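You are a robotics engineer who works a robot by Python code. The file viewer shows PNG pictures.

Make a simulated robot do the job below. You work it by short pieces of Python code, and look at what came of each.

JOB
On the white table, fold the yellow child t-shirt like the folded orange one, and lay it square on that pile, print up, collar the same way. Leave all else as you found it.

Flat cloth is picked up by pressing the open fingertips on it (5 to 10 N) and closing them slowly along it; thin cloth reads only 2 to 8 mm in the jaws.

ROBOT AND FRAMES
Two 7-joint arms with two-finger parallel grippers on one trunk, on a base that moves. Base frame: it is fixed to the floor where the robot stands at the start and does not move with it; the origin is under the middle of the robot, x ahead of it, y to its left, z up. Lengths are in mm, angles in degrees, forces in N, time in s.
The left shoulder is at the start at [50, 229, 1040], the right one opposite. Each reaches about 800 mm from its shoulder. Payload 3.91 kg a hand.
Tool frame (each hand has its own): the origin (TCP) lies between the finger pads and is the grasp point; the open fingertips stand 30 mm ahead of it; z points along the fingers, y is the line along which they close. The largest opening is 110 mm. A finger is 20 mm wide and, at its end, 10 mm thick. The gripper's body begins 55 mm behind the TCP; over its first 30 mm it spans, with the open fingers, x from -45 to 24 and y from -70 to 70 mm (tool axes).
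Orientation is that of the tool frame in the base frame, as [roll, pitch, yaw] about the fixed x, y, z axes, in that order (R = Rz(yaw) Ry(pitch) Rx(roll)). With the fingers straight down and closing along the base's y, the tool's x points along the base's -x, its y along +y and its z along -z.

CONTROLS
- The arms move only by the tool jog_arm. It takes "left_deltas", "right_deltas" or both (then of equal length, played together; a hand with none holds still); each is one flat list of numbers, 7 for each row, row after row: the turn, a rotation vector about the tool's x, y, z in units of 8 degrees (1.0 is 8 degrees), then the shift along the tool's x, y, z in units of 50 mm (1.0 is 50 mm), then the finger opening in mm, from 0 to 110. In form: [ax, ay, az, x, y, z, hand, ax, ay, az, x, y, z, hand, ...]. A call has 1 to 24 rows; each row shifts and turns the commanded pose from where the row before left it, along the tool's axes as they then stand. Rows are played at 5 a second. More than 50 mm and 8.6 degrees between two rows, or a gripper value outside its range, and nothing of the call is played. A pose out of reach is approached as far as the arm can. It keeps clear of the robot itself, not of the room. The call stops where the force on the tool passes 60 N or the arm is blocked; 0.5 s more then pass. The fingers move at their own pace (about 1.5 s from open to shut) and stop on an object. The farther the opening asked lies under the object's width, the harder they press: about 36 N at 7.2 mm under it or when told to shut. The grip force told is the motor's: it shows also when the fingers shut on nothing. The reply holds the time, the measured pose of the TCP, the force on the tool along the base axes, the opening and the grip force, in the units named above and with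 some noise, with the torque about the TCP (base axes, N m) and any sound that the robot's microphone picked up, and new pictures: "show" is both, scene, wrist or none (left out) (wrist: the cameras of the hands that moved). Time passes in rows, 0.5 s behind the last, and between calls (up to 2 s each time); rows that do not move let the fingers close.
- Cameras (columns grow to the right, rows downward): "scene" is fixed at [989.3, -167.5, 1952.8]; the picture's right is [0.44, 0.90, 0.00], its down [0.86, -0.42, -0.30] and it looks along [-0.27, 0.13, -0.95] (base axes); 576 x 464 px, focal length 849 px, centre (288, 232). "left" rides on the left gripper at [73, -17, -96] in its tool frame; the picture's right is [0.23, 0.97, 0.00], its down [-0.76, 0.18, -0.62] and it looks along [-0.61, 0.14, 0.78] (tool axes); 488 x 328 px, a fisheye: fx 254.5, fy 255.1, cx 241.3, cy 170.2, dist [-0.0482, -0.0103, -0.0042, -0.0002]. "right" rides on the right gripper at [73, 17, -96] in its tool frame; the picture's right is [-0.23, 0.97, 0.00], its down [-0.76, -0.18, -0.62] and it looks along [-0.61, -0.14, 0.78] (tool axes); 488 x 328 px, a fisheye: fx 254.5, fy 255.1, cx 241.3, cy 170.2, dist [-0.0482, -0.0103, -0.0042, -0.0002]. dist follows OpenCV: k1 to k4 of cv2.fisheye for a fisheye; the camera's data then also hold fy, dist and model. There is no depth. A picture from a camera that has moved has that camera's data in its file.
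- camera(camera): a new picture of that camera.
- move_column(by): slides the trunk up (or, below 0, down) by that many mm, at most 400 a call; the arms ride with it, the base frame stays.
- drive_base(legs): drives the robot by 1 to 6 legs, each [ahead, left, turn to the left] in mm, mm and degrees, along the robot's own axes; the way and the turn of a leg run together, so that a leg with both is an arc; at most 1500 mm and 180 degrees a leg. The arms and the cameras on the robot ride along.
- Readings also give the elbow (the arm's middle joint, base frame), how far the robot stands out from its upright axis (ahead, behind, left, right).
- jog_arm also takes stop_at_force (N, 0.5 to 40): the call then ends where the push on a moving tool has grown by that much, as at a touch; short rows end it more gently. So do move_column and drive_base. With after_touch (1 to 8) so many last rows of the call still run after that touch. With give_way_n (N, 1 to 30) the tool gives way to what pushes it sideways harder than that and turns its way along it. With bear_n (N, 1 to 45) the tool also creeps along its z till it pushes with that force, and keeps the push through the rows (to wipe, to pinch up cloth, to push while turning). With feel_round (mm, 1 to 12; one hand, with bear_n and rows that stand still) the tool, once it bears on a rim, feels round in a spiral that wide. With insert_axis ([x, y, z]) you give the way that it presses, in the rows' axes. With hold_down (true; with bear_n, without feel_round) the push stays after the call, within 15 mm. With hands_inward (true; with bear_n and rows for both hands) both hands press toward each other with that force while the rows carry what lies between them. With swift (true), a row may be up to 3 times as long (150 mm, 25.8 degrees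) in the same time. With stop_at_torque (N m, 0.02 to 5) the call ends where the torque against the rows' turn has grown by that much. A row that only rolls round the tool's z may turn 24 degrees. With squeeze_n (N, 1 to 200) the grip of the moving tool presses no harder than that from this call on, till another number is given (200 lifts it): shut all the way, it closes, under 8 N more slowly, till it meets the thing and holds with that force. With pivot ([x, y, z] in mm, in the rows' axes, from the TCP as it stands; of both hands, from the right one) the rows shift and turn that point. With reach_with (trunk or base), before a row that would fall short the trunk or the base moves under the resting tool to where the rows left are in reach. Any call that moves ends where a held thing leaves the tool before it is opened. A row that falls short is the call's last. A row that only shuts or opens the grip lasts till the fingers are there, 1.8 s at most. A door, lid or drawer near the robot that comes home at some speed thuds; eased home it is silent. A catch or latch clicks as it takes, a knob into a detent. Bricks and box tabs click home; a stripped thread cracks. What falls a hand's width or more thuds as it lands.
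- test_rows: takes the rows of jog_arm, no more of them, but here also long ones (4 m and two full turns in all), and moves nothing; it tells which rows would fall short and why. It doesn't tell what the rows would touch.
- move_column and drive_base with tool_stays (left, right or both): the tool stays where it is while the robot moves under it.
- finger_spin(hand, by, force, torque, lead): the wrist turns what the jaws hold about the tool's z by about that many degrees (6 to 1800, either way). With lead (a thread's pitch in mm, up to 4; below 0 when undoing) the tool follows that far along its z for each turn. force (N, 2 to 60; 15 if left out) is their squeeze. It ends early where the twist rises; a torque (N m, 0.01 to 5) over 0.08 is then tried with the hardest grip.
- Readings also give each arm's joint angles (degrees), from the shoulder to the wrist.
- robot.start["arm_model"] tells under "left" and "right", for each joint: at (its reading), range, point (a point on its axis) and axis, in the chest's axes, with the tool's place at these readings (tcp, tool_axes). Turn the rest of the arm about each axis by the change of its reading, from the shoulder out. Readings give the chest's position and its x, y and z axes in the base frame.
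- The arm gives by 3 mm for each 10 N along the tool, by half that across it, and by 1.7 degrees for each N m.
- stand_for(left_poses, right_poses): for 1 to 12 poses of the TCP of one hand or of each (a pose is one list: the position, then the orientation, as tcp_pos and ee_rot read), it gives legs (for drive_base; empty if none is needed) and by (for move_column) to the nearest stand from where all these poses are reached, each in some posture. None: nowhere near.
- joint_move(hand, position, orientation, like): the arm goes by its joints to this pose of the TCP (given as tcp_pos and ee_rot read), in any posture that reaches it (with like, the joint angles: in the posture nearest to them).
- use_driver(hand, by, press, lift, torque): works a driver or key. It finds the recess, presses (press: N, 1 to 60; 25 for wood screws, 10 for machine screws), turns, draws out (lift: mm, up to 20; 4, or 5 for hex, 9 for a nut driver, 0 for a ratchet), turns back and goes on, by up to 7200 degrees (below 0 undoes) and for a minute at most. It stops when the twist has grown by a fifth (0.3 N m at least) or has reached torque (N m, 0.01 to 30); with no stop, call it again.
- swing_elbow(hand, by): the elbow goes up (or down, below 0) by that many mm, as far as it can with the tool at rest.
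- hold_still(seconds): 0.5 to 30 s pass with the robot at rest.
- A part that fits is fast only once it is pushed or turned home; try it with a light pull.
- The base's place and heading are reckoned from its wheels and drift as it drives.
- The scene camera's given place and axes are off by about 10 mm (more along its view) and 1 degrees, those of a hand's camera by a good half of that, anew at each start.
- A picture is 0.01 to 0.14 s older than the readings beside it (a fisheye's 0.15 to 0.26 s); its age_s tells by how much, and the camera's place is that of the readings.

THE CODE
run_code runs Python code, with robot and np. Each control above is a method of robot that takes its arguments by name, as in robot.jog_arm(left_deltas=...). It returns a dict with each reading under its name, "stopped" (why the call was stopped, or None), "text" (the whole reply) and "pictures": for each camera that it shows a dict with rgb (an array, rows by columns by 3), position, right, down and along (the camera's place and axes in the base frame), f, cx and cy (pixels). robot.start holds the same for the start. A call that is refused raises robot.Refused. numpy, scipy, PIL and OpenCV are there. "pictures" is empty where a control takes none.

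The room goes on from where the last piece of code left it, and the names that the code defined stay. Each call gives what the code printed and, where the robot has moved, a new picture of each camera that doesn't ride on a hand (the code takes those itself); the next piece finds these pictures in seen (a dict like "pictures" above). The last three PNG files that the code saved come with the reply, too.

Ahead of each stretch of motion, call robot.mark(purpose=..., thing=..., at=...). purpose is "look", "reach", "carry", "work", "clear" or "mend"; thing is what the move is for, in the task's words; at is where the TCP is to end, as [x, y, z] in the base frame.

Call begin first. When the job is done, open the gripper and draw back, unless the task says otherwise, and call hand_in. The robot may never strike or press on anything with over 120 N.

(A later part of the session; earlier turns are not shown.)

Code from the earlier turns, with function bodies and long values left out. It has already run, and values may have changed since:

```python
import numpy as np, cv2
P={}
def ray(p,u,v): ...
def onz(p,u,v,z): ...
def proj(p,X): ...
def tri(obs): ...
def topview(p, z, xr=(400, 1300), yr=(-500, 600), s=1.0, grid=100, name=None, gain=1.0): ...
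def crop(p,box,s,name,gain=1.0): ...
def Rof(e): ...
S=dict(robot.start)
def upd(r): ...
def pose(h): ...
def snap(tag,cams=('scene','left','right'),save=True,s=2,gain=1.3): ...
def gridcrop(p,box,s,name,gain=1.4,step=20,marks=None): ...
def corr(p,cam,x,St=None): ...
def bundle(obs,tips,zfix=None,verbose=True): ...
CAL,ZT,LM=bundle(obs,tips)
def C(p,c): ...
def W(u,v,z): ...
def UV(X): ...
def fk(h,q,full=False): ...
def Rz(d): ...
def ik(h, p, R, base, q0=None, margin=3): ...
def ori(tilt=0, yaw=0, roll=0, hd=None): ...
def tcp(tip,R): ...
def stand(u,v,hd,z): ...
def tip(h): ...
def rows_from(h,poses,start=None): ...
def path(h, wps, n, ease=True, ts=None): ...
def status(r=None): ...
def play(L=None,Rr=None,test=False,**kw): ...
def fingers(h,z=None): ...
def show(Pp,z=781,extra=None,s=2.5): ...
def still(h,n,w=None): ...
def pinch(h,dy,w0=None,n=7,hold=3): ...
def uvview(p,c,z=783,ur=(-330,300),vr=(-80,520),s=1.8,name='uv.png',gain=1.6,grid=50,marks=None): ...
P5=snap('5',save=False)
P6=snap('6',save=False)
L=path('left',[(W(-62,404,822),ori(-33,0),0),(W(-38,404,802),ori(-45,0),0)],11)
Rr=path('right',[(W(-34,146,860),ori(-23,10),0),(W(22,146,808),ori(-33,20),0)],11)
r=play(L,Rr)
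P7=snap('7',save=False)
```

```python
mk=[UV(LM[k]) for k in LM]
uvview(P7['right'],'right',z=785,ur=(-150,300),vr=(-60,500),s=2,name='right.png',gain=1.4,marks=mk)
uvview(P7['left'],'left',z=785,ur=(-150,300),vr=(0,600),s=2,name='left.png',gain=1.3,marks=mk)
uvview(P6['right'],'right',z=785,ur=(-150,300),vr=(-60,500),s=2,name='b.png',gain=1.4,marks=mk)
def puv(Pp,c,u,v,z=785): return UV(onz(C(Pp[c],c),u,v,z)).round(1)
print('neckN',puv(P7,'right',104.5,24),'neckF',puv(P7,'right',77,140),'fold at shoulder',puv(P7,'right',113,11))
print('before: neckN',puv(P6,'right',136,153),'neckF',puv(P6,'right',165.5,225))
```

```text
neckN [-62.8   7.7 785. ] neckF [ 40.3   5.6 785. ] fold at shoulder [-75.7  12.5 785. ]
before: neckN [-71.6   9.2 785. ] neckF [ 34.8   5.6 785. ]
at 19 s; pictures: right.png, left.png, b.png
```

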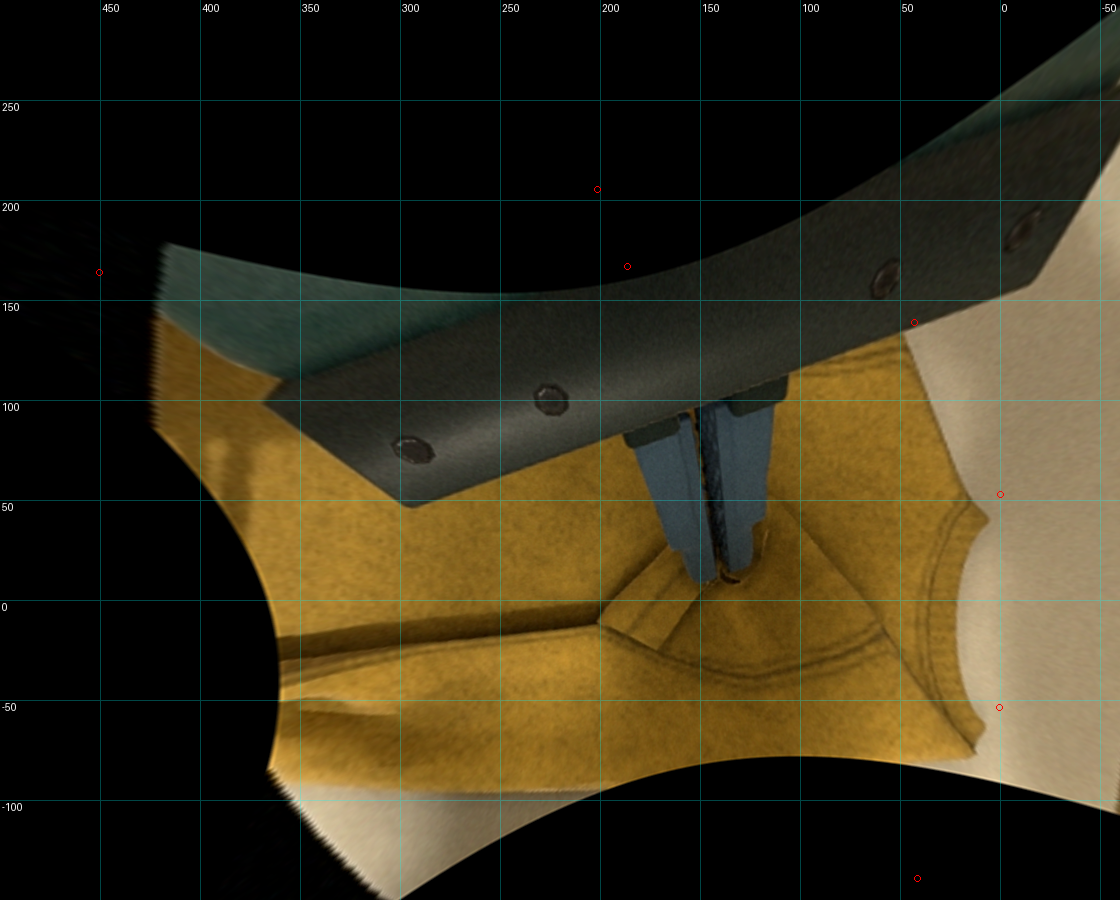

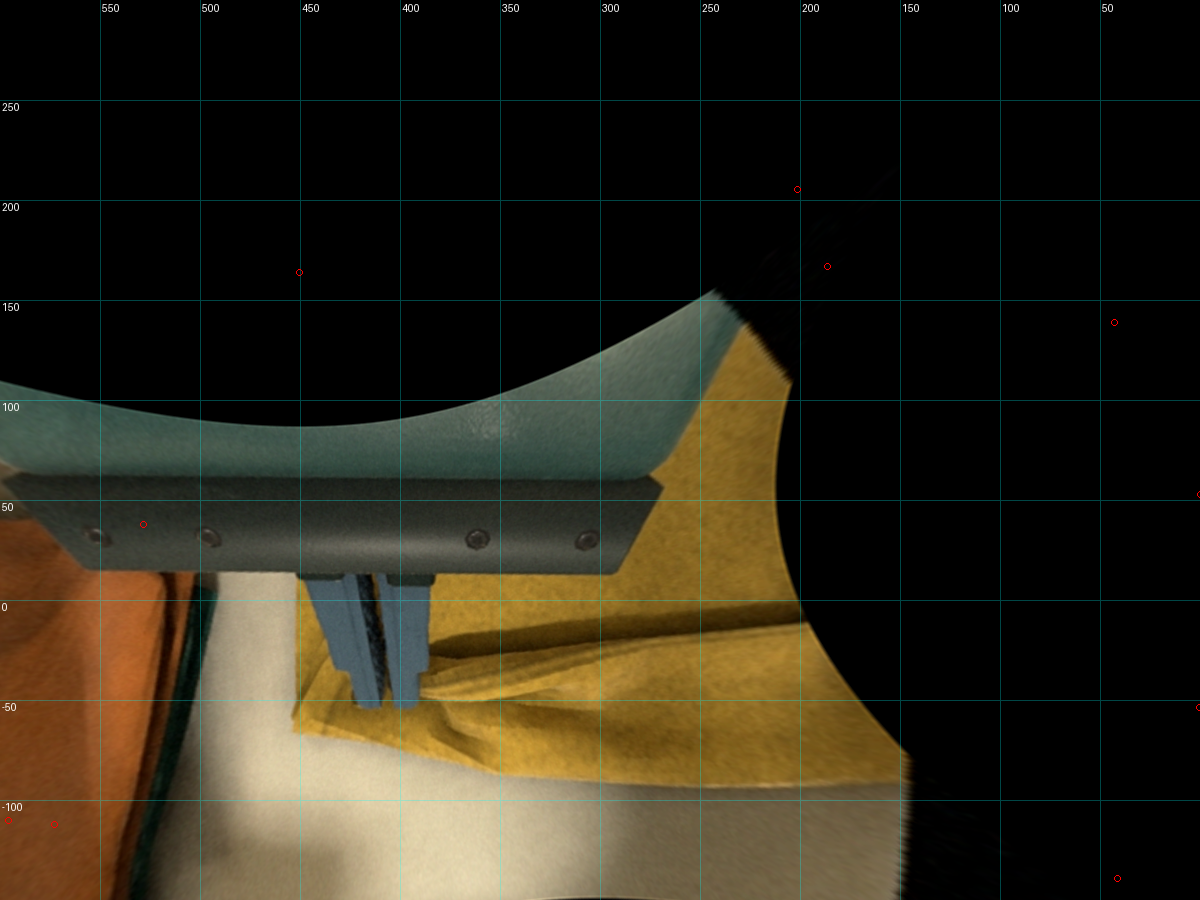

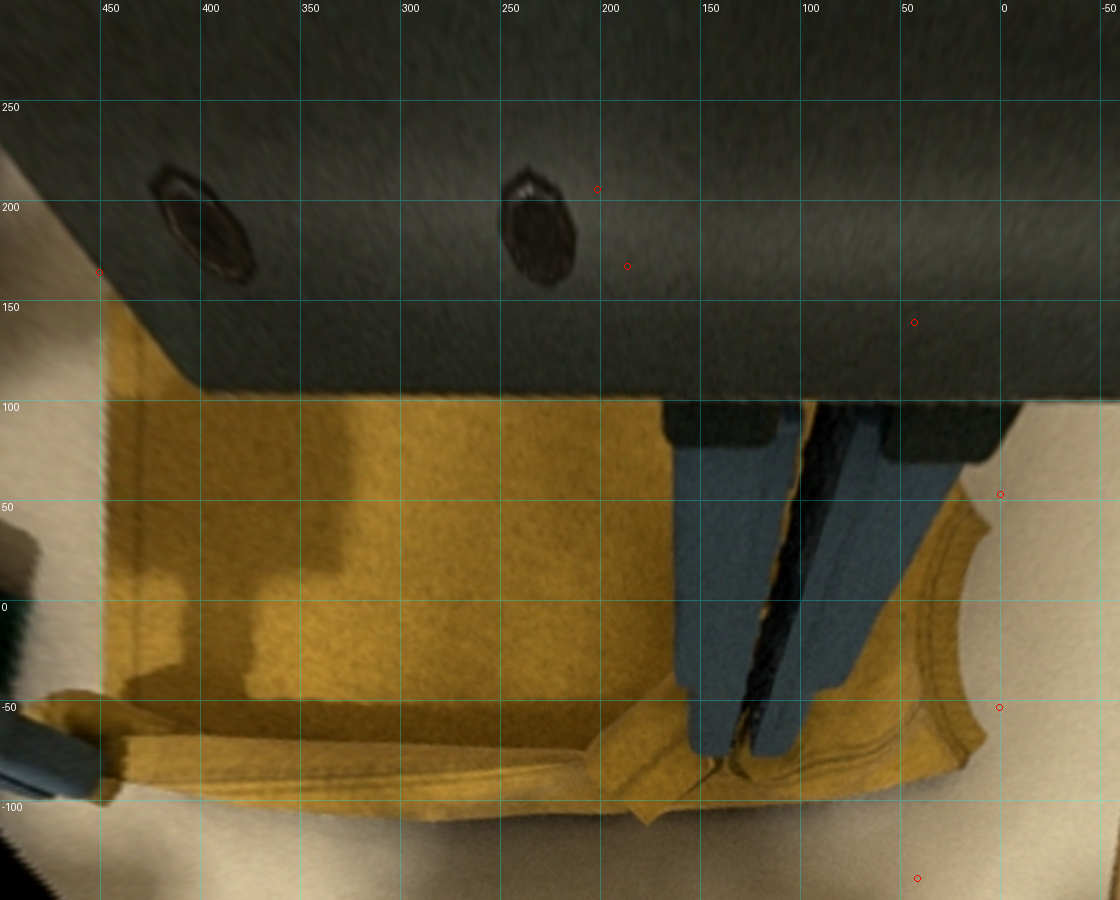

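```python
robot.mark(purpose='mend',thing='near side fold of the yellow t-shirt, too far in',at=[float(x) for x in W(-115,136,910)])
L=path('left',[(W(-78,405,826),ori(-43,0),0),(W(-120,406,828),ori(-40,0),0)],9)
Rr=path('right',[(W(-52,141,866),ori(-33,12),0),(W(-134,136,884),ori(-33,4),0)],9)
r=play(L,Rr)
P8=snap('8',save=False); show(P8,z=None)
uvview(P8['scene'],'scene',ur=(-300,200),name='scene.png')
```

```text
stopped: None clock 21.5
left tip uvz [-119.5  406.6  828.1] xyz [812.8 100.3 828.1] rot [-179.7, -39.9, 174.4] F [0.3, 0.3, 0.1] w 4.1 gf 8.8 
    q [91.5, 37.3, -100.0, 94.3, 125.0, -101.4, 60.1] elbow [809.9, 347.1, 1043.9]
right tip uvz [-135.1  136.1  883.2] xyz [ 770.9 -167.3  883.2] rot [-179.9, -32.7, 178.2] F [-0.1, 0.4, 0.2] w 4.1 gf 6.1 
    q [105.7, 29.2, -105.3, 97.9, -49.4, 97.9, -120.7] elbow [715.1, -411.9, 1111.2]
base [444.4, -6.6, -8.3] chest [448.1, -6.9, 1040.6]
[]
at 22 s; pictures: scene, left.png, right.png, scene.png
```

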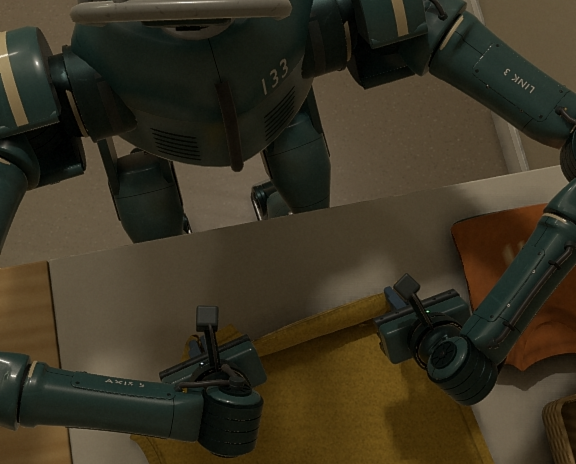

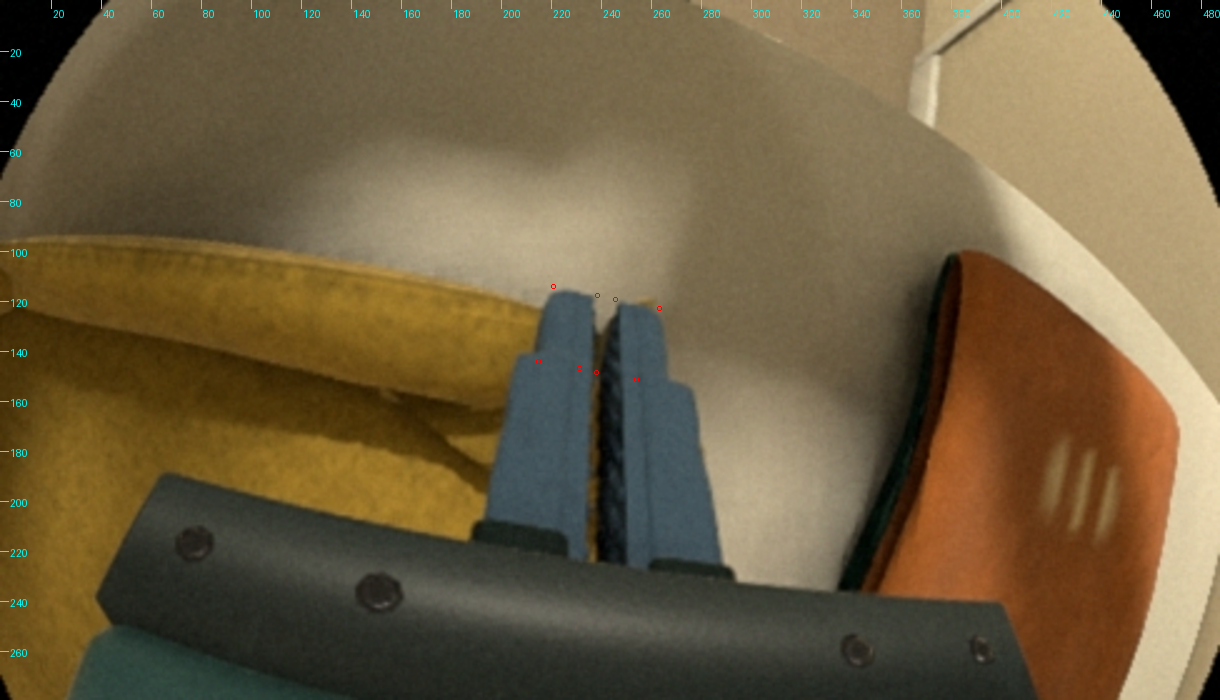

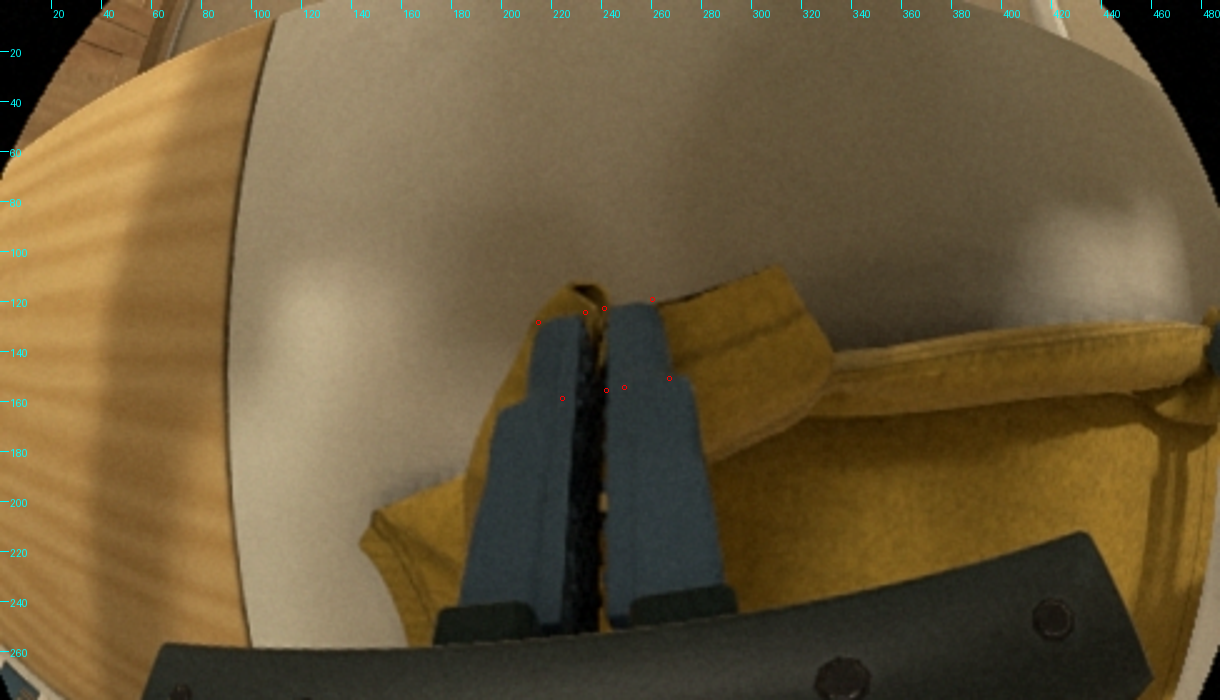

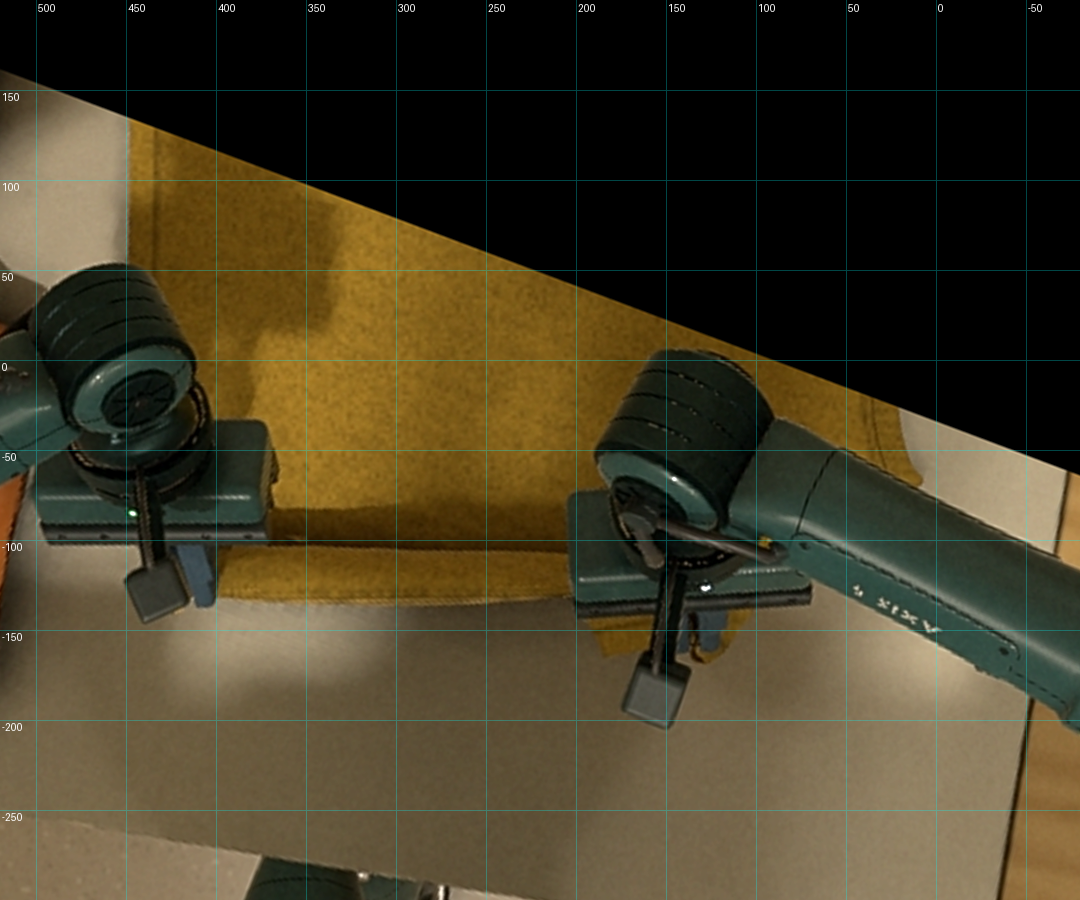

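```python
robot.mark(purpose='work',thing='fold the near side of the yellow t-shirt',at=[float(x) for x in W(5,133,828)])
L=path('left',[(W(-104,406,820),ori(-45,0),0),(W(-86,406,814),ori(-49,0),0),(W(-66,406,806),ori(-52,0),0)],11)
Rr=path('right',[(W(-108,131,866),ori(-35,8),0),(W(-60,131,840),ori(-38,14),0),(W(-16,133,808),ori(-38,18),0)],11)
t=play(L,Rr,test=True)
if 'every row' in t['text']:
    r=play(L,Rr)
    P9=snap('9',save=False); show(P9,z=None)
    uvview(P9['scene'],'scene',ur=(-300,200),name='scene.png')
    uvview(P9['right'],'right',z=785,ur=(-150,200),vr=(-60,400),s=2.4,name='right.png',gain=1.4)
```

```text
every row is in reach
stopped: None clock 24.3
left tip uvz [-65.8 405.5 805.8] xyz [866.1  94.  805.8] rot [179.5, -51.9, 175.0] F [-0.4, 0.2, 0.5] w 4.1 gf 8.5 
    q [87.0, 24.3, -104.6, 65.1, 129.9, -112.9, 45.9] elbow [832.1, 281.0, 1021.0]
right tip uvz [-15.7 133.8 808.1] xyz [ 889.5 -181.3  808.1] rot [179.8, -38.3, -167.5] F [0.1, 0.7, 0.7] w 4.1 gf 6.1 
    q [92.5, 6.6, -110.2, 51.2, -60.8, 111.7, -157.2] elbow [770.2, -300.9, 1046.9]
base [444.4, -6.6, -8.3] chest [448.1, -6.9, 1040.7]
[]
at 24 s; pictures: scene, left.png, scene.png, right.png
```

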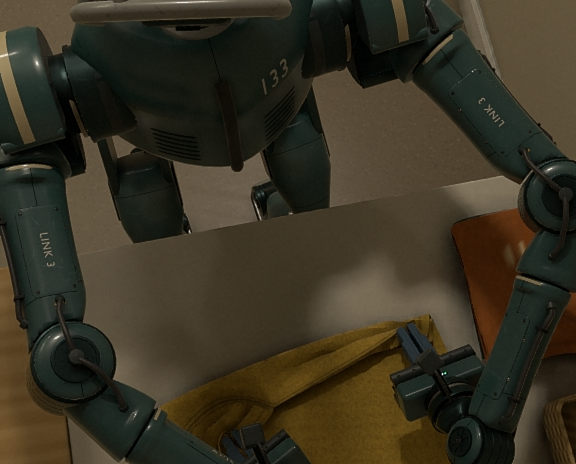

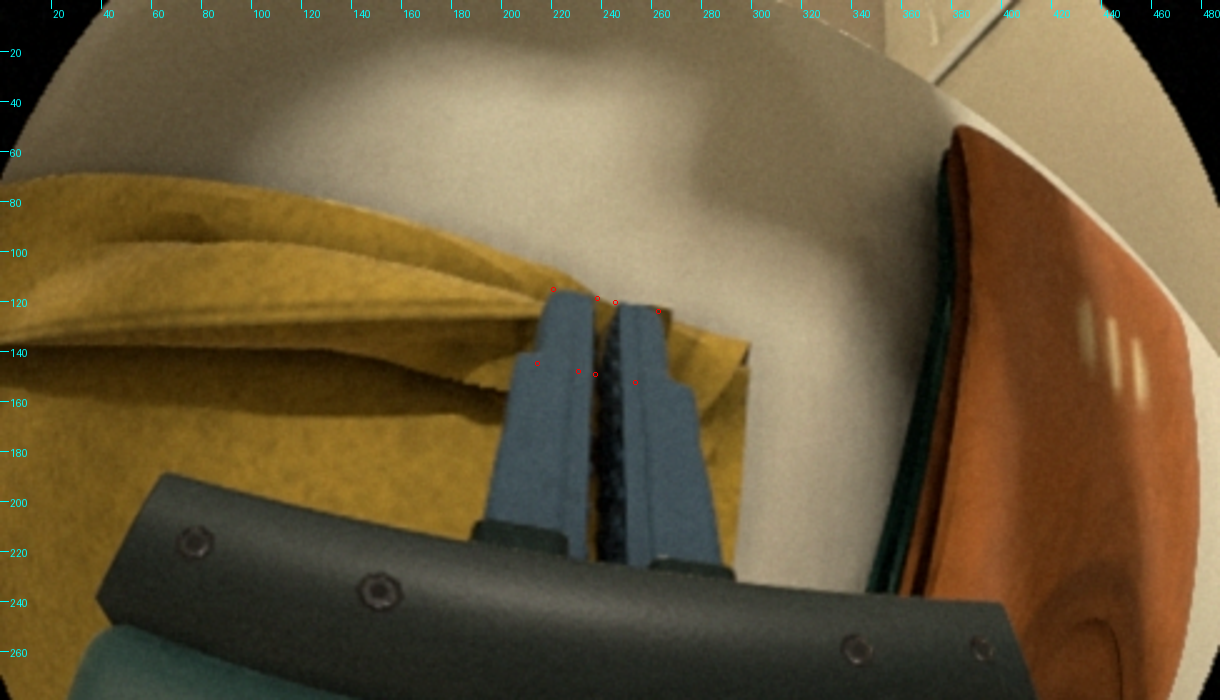

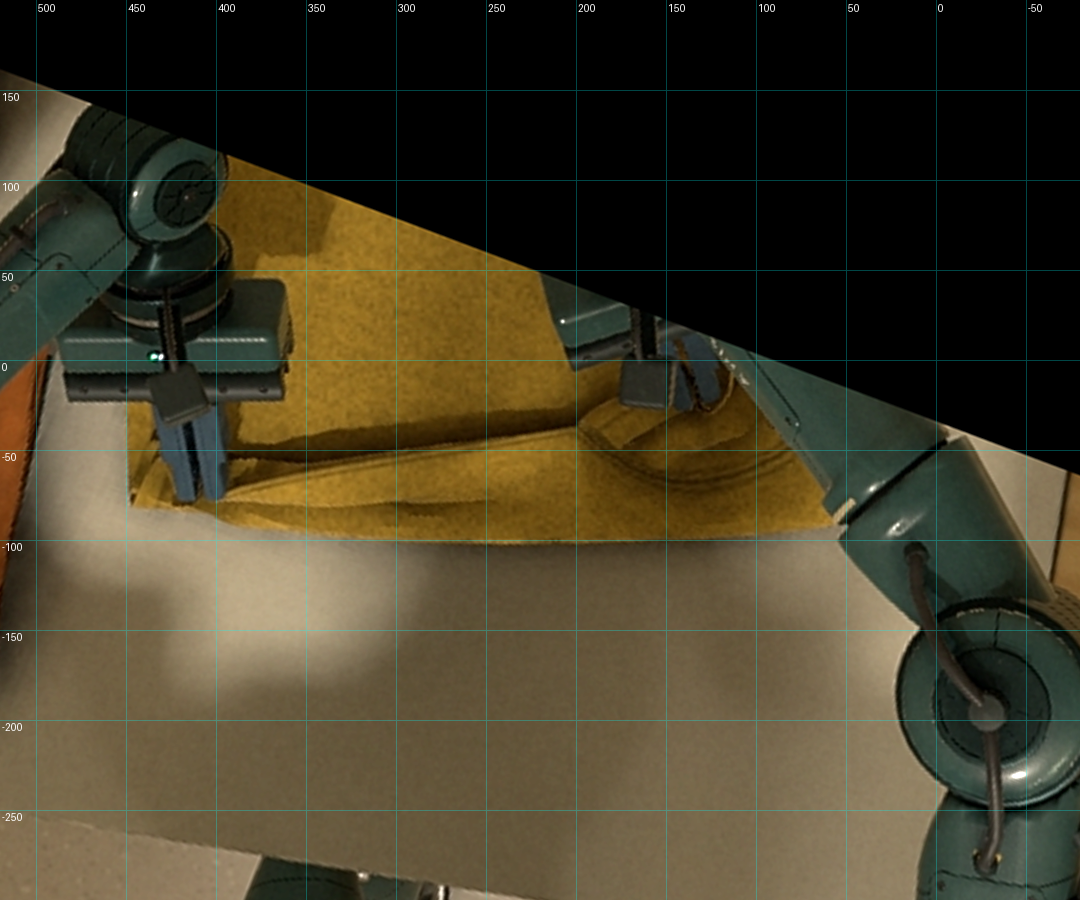

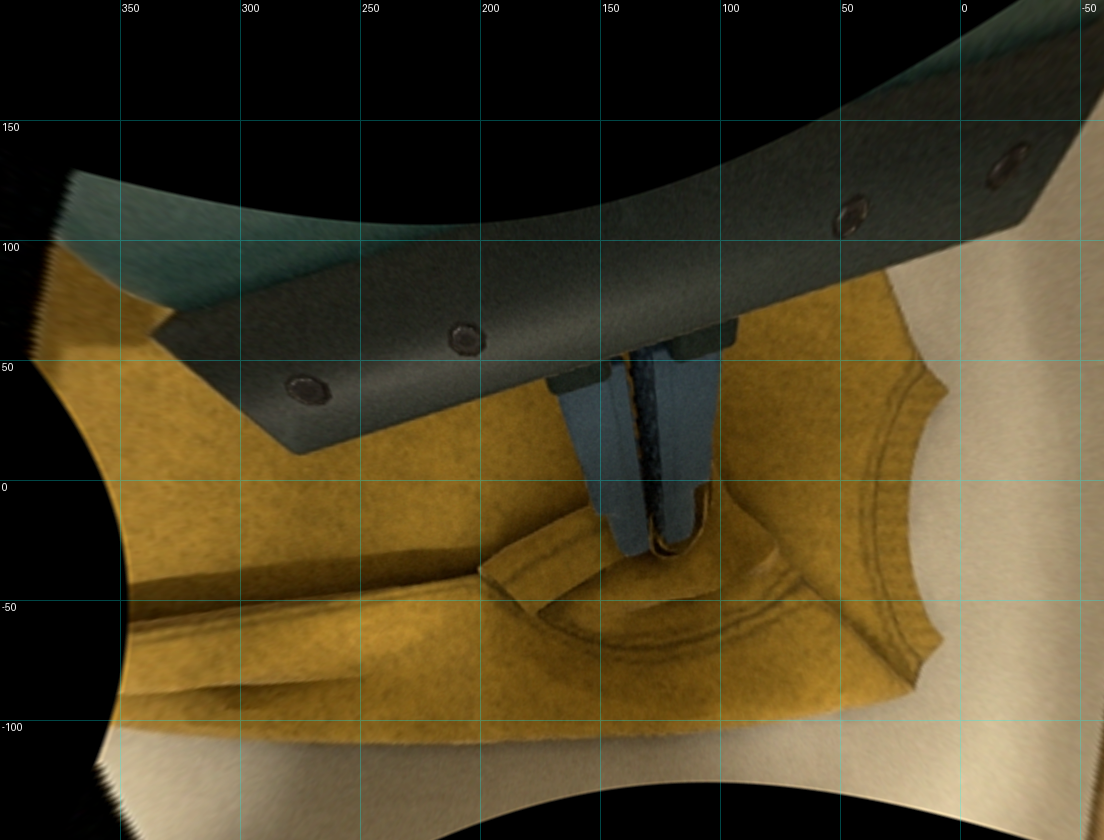

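```python
L=path('left',[(W(-57,408,803),ori(-51,0),0)],3); Rr=path('right',[(W(-2,134,805),ori(-37,20),0)],3)
for w in (12,24,36,40):
    L.append((L[-1][0],L[-1][1],w)); Rr.append((Rr[-1][0],Rr[-1][1],w))
r=play(L,Rr)
P10=snap('10',save=False)
gridcrop(P10['left'],(0,0,488,280),2,'a.png',1.2)
robot.mark(purpose='clear',thing='near flap of the yellow t-shirt',at=[float(x) for x in W(60,140,930)])
L=path('left',[(W(-35,408,828),ori(-45,0),40),(W(30,410,890),ori(-10,0),40)],9); Rr=path('right',[(W(12,136,830),ori(-28,20),40),(W(70,140,890),ori(5,25),40)],9)
r=play(L,Rr)
P11=snap('11',save=False); show(P11,z=None)
uvview(P11['scene'],'scene',ur=(-300,200),name='scene.png')
```

```text
stopped: None clock 26.5
left tip uvz [-57.1 408.1 803.4] xyz [875.   95.7 803.4] rot [-180.0, -51.2, 174.3] F [-0.1, 0.3, 0.3] w 40.0 gf 0.1 
    q [86.7, 23.4, -104.5, 62.5, 128.8, -113.5, 43.8] elbow [833.1, 275.8, 1018.9]
right tip uvz [ -1.6 133.6 805.3] xyz [ 903.5 -182.8  805.3] rot [-180.0, -36.6, -165.4] F [0.0, 0.5, 0.6] w 40.0 gf 0.1 
    q [92.1, 4.5, -110.6, 47.0, -63.0, 111.7, -161.5] elbow [772.0, -290.1, 1045.1]
base [444.4, -6.6, -8.3] chest [448.1, -7.0, 1040.7]
[]
Traceback (most recent call last):
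  File "code21", line 10, in <module>
    r=play(L,Rr)
  File "code10", line 36, in play
    r=upd(robot.jog_arm(**args,**kw))
          ~~~~~~~~~~~~~^^^^^^^^^^^^^
Refused: row 6 steps farther than a row can; nothing moved
at 27 s; pictures: scene, a.png
```

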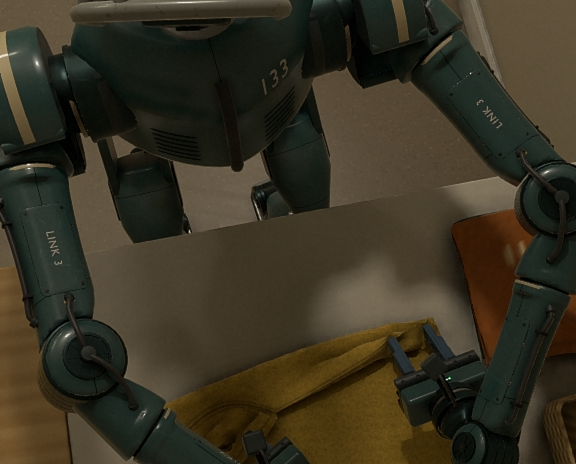

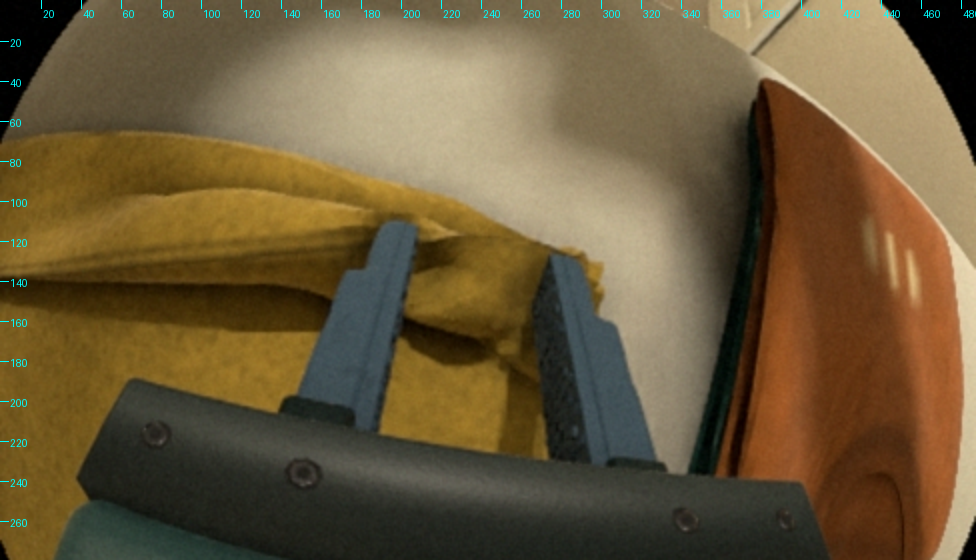

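```python
def maxstep(h,poses):
    a=np.array(rows_from(h,poses)).reshape(-1,7)
    return max(np.linalg.norm(a[:,:3],axis=1).max()*8/8.3,np.linalg.norm(a[:,3:6],axis=1).max()*50/47)
def both(wl,wr,n,ts=None,**kw):
    while True:
        L=path('left',wl,n,ts=ts) if wl else None; Rr=path('right',wr,n,ts=ts) if wr else None
        if max(maxstep('left',L) if L else 0,maxstep('right',Rr) if Rr else 0)<=1 or n>=24: return L,Rr
        n+=1
L,Rr=both([(W(-35,408,828),ori(-42,0),40),(W(30,410,890),ori(-10,0),40)],[(W(12,136,830),ori(-26,20),40),(W(70,140,890),ori(5,25),40)],9)
r=play(L,Rr)
P11=snap('11',save=False); show(P11,z=None)
uvview(P11['scene'],'scene',ur=(-300,200),name='scene.png')
```

```text
stopped: None clock 29.7
left tip uvz [ 29.7 410.9 889.9] xyz [961.7  90.1 889.9] rot [-179.6, -10.1, 174.2] F [0.1, 0.3, 0.4] w 40.0 gf 0.1 
    q [104.7, 32.2, -100.7, 80.5, 110.6, -95.6, 49.7] elbow [813.1, 322.9, 1106.0]
right tip uvz [ 70.  140.6 888.7] xyz [ 975.5 -182.8  888.7] rot [180.0, 4.9, -160.6] F [0.0, 0.2, 0.2] w 40.0 gf 0.1 
    q [105.9, 23.6, -102.5, 77.9, -76.6, 82.9, -154.9] elbow [730.1, -384.9, 1115.9]
base [444.4, -6.6, -8.3] chest [448.0, -6.9, 1039.7]
[]
at 30 s; pictures: scene, left.png, right.png, scene.png
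```

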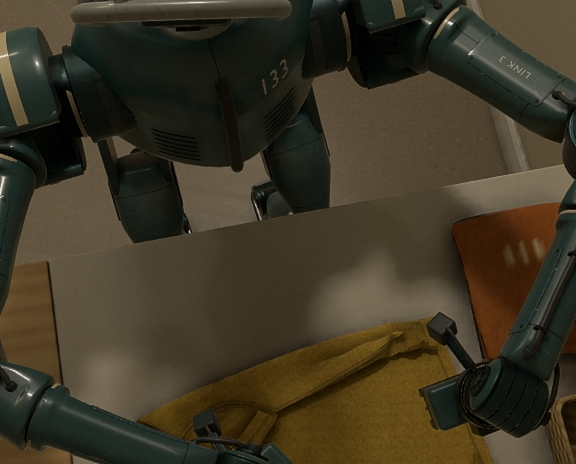

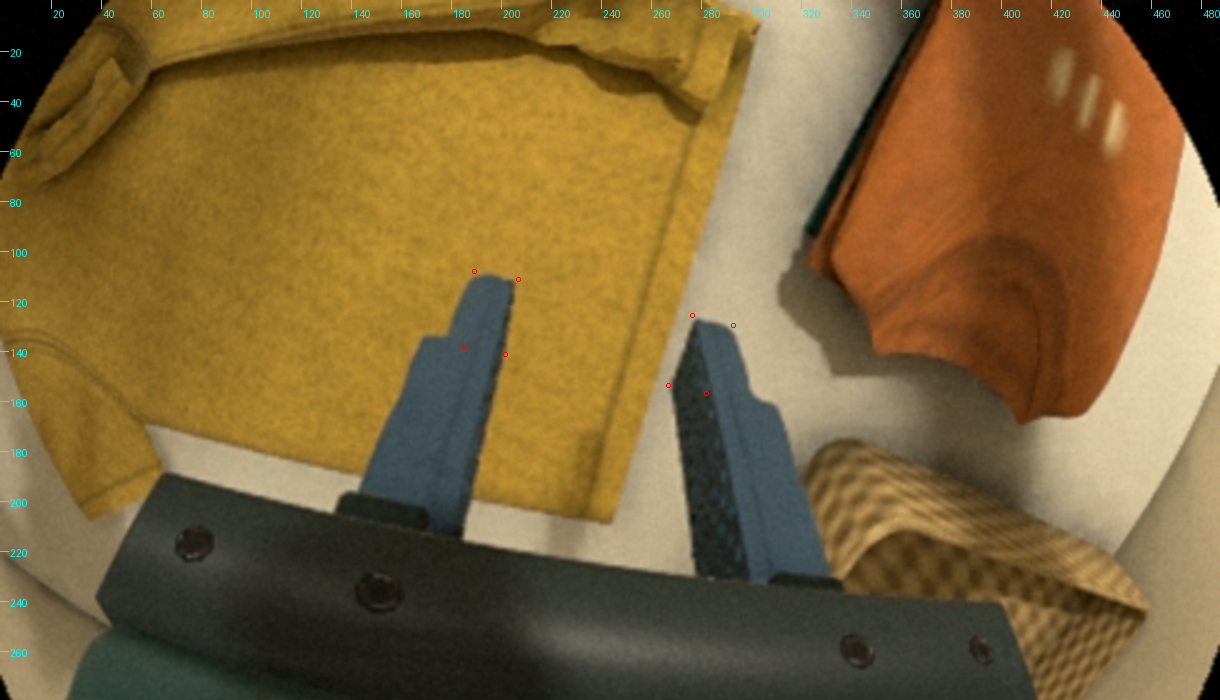

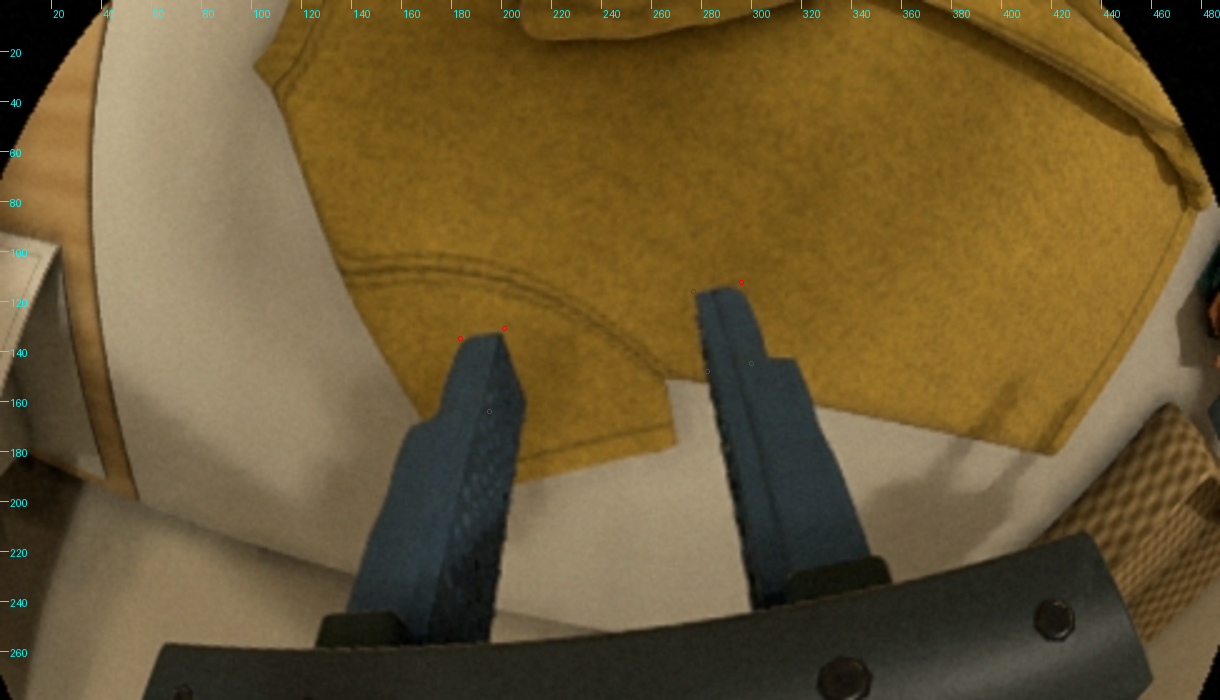

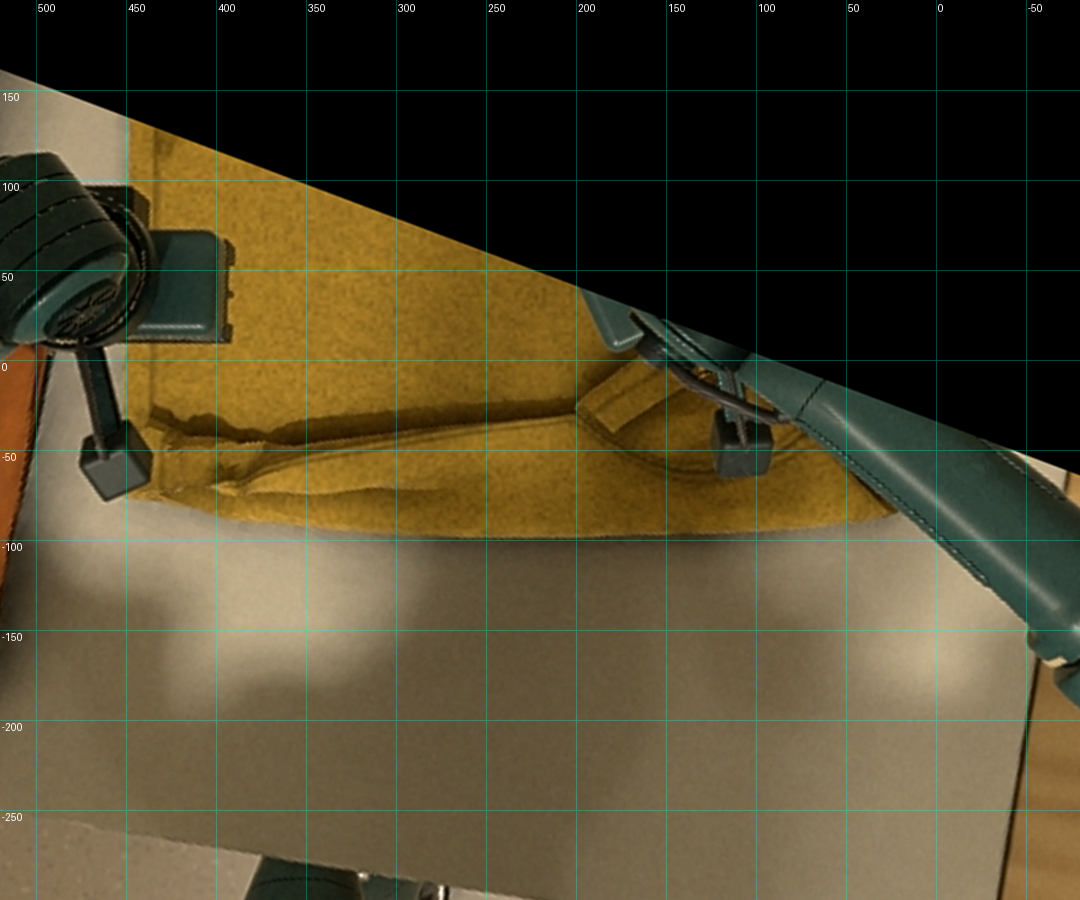

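```python
print('left: hemF',puv(P11,'left',244.3,208.3,783),'pitF',puv(P11,'left',57,168,783),'slF1',puv(P11,'left',34.7,207.5,783))
print('right: hemF',puv(P11,'right',421,181,783),'pitF',puv(P11,'right',265.5,150.5,783),'slF2',puv(P11,'right',270,177.5,783),'shF',puv(P11,'right',135.5,106,783),'neckF',puv(P11,'right',100.5,25.5,783))
uvview(P11['right'],'right',z=783,ur=(-50,330),vr=(-60,560),s=2,name='right.png',gain=1.4)
uvview(P11['left'],'left',z=783,ur=(-100,330),vr=(20,700),s=1.8,name='left.png',gain=1.3)
def base(): b=S['robot x, y, heading']; c=S['chest position']; return (c[0],c[1],b[2],c[2])
for nm,h,u,v,yw in [('hem','left',162,416,0),('sleeve','right',229,143,30),('sleeve','right',222,155,30)]:
    ok=[]
    for t in range(-30,61,5):
        R=ori(t,yw); q,e,el=ik(h,tcp(W(u,v,783),R),R,base())
        if e<1: ok.append(t)
    print(nm,ok)
```

```text
left: hemF [158.8 449.3 783. ] pitF [155.9 190.9 783. ] slF1 [247.3 113.5 783. ]
right: hemF [155.5 446.7 783. ] pitF [154.8 186.4 783. ] slF2 [193.5 203.  783. ] shF [123.4  44.1 783. ] neckF [ 38.5   4.  783. ]
hem [-5, 0, 5, 10, 15, 20, 25, 30, 35, 40, 45, 50, 55, 60]
sleeve [45, 50, 55, 60]
sleeve [40, 45, 50, 55, 60]
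at 30 s; pictures: right.png, left.png
```

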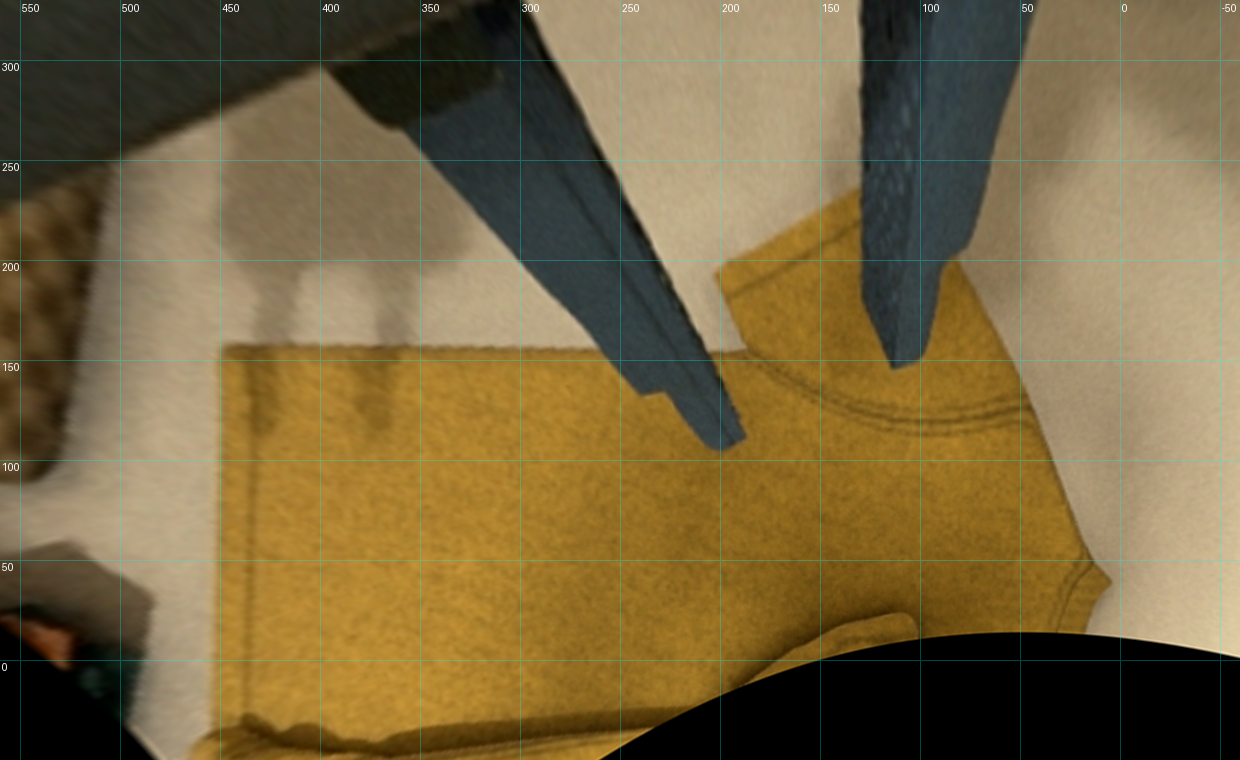

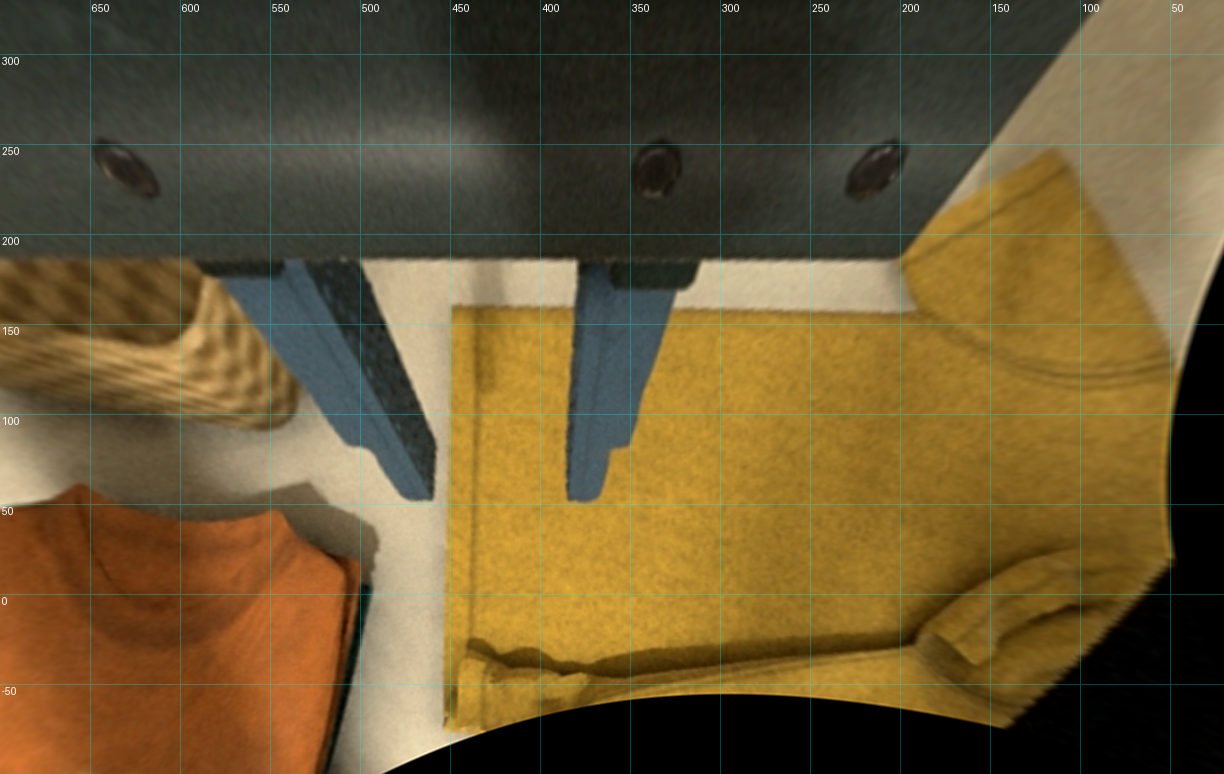

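```python
b0=base()
for dz in (0,-50,-90):
    b=(*b0[:3],b0[3]+dz)
    for u,v,yw in [(222,152,30),(222,152,20),(222,152,10),(215,165,30),(215,165,20)]:
        ok=[]
        for t in range(10,51,5):
            R=ori(t,yw); q,e,el=ik('right',tcp(W(u,v,783),R),R,b)
            if e<1: ok.append((t,int(el[2])))
        print(dz,u,v,yw,ok)
for t_,yw in [(25,20),(30,20),(35,30),(30,30)]:
    R=ori(t_,yw); print(t_,yw,end=' '); tt=play(None,[(tcp(W(222,152,783),R),R,34)],test=True)
```

```text
0 222 152 30 [(40, 1017), (45, 1013), (50, 1008)]
0 222 152 20 [(25, 1030), (30, 1031), (35, 1031), (40, 1030), (45, 1027), (50, 1018)]
0 222 152 10 [(20, 1031), (25, 1036), (30, 1039), (35, 1041), (40, 1041), (45, 1037), (50, 1027)]
0 215 165 30 [(35, 1023), (40, 1020), (45, 1016), (50, 1011)]
0 215 165 20 [(20, 1030), (25, 1033), (30, 1034), (35, 1034), (40, 1033), (45, 1029), (50, 1020)]
-50 222 152 30 [(40, 991), (45, 987), (50, 982)]
-50 222 152 20 [(25, 1006), (30, 1006), (35, 1006), (40, 1005), (45, 1002), (50, 996)]
-50 222 152 10 [(15, 996), (20, 1008), (25, 1012), (30, 1014), (35, 1016), (40, 1016), (45, 1014), (50, 1007)]
-50 215 165 30 [(35, 997), (40, 994), (45, 990), (50, 985)]
-50 215 165 20 [(20, 1006), (25, 1008), (30, 1009), (35, 1009), (40, 1008), (45, 1005), (50, 998)]
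-90 222 152 30 [(40, 970), (45, 965), (50, 960)]
-90 222 152 20 [(25, 985), (30, 985), (35, 985), (40, 983), (45, 981), (50, 976)]
-90 222 152 10 [(20, 987), (25, 991), (30, 993), (35, 995), (40, 995), (45, 994), (50, 989)]
-90 215 165 30 [(35, 973), (40, 973), (45, 968), (50, 963)]
-90 215 165 20 [(20, 975), (25, 988), (30, 988), (35, 987), (40, 986), (45, 984), (50, 979)]
25 20 every row is in reach
30 20 every row is in reach
35 30 every row is in reach
30 30 right hand would fall short: row 1 (row 1: joint 7 at its end (1 is at the shoulder); short by 17.0 mm and 2.0 degrees; another posture of the arm reaches the last pose; with reach_with the robot looks for a place from which the rows are in reach)
at 30 s; pictures: scene
```

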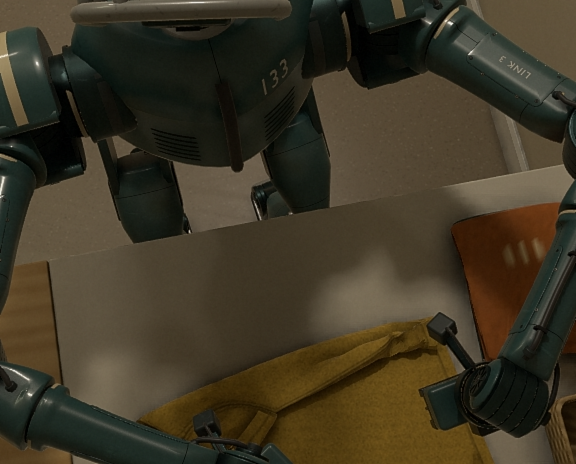

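```python
gridcrop(P11['left'],(290,150,488,270),6,'a.png',1.4,step=10)
gridcrop(P11['right'],(390,130,488,280),6,'b.png',1.8,step=10)
for z in(860,880,900):
    print(z,'scene',[puv(P,'scene',u,v,z) for u,v in[(544,410),(548,435),(554,463),(552,400),(575,395)]])
    print(z,'left',[puv(P11,'left',u,v,z) for u,v in[(327,232),(340,217),(356,206),(458,243)]])
gridcrop(P['scene'],(500,370,576,464),8,'c.png',2,step=10)
```

```text
860 scene [array([ 93.5, 515.4, 860. ]), array([123. , 506.7, 860. ]), array([156.1, 498.9, 860. ]), array([ 85.8, 530.3, 860. ]), array([ 90.5, 560.4, 860. ])]
860 left [array([116.9, 517.1, 860. ]), array([ 97.7, 522.4, 860. ]), array([ 83.4, 533.6, 860. ]), array([128.7, 803. , 860. ])]
880 scene [array([ 93.1, 509. , 880. ]), array([122.1, 500.5, 880. ]), array([154.5, 492.8, 880. ]), array([ 85.6, 523.6, 880. ]), array([ 90.1, 553.1, 880. ])]
880 left [array([100.7, 502.7, 880. ]), array([ 83.7, 507.4, 880. ]), array([ 71.1, 517.2, 880. ]), array([111. , 754.5, 880. ])]
900 scene [array([ 92.7, 502.6, 900. ]), array([121.1, 494.2, 900. ]), array([153. , 486.7, 900. ]), array([ 85.4, 516.9, 900. ]), array([ 89.8, 545.9, 900. ])]
900 left [array([ 84.4, 488.3, 900. ]), array([ 69.8, 492.4, 900. ]), array([ 58.9, 500.9, 900. ]), array([ 93.4, 705.9, 900. ])]
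at 30 s; pictures: a.png, b.png, c.png
```

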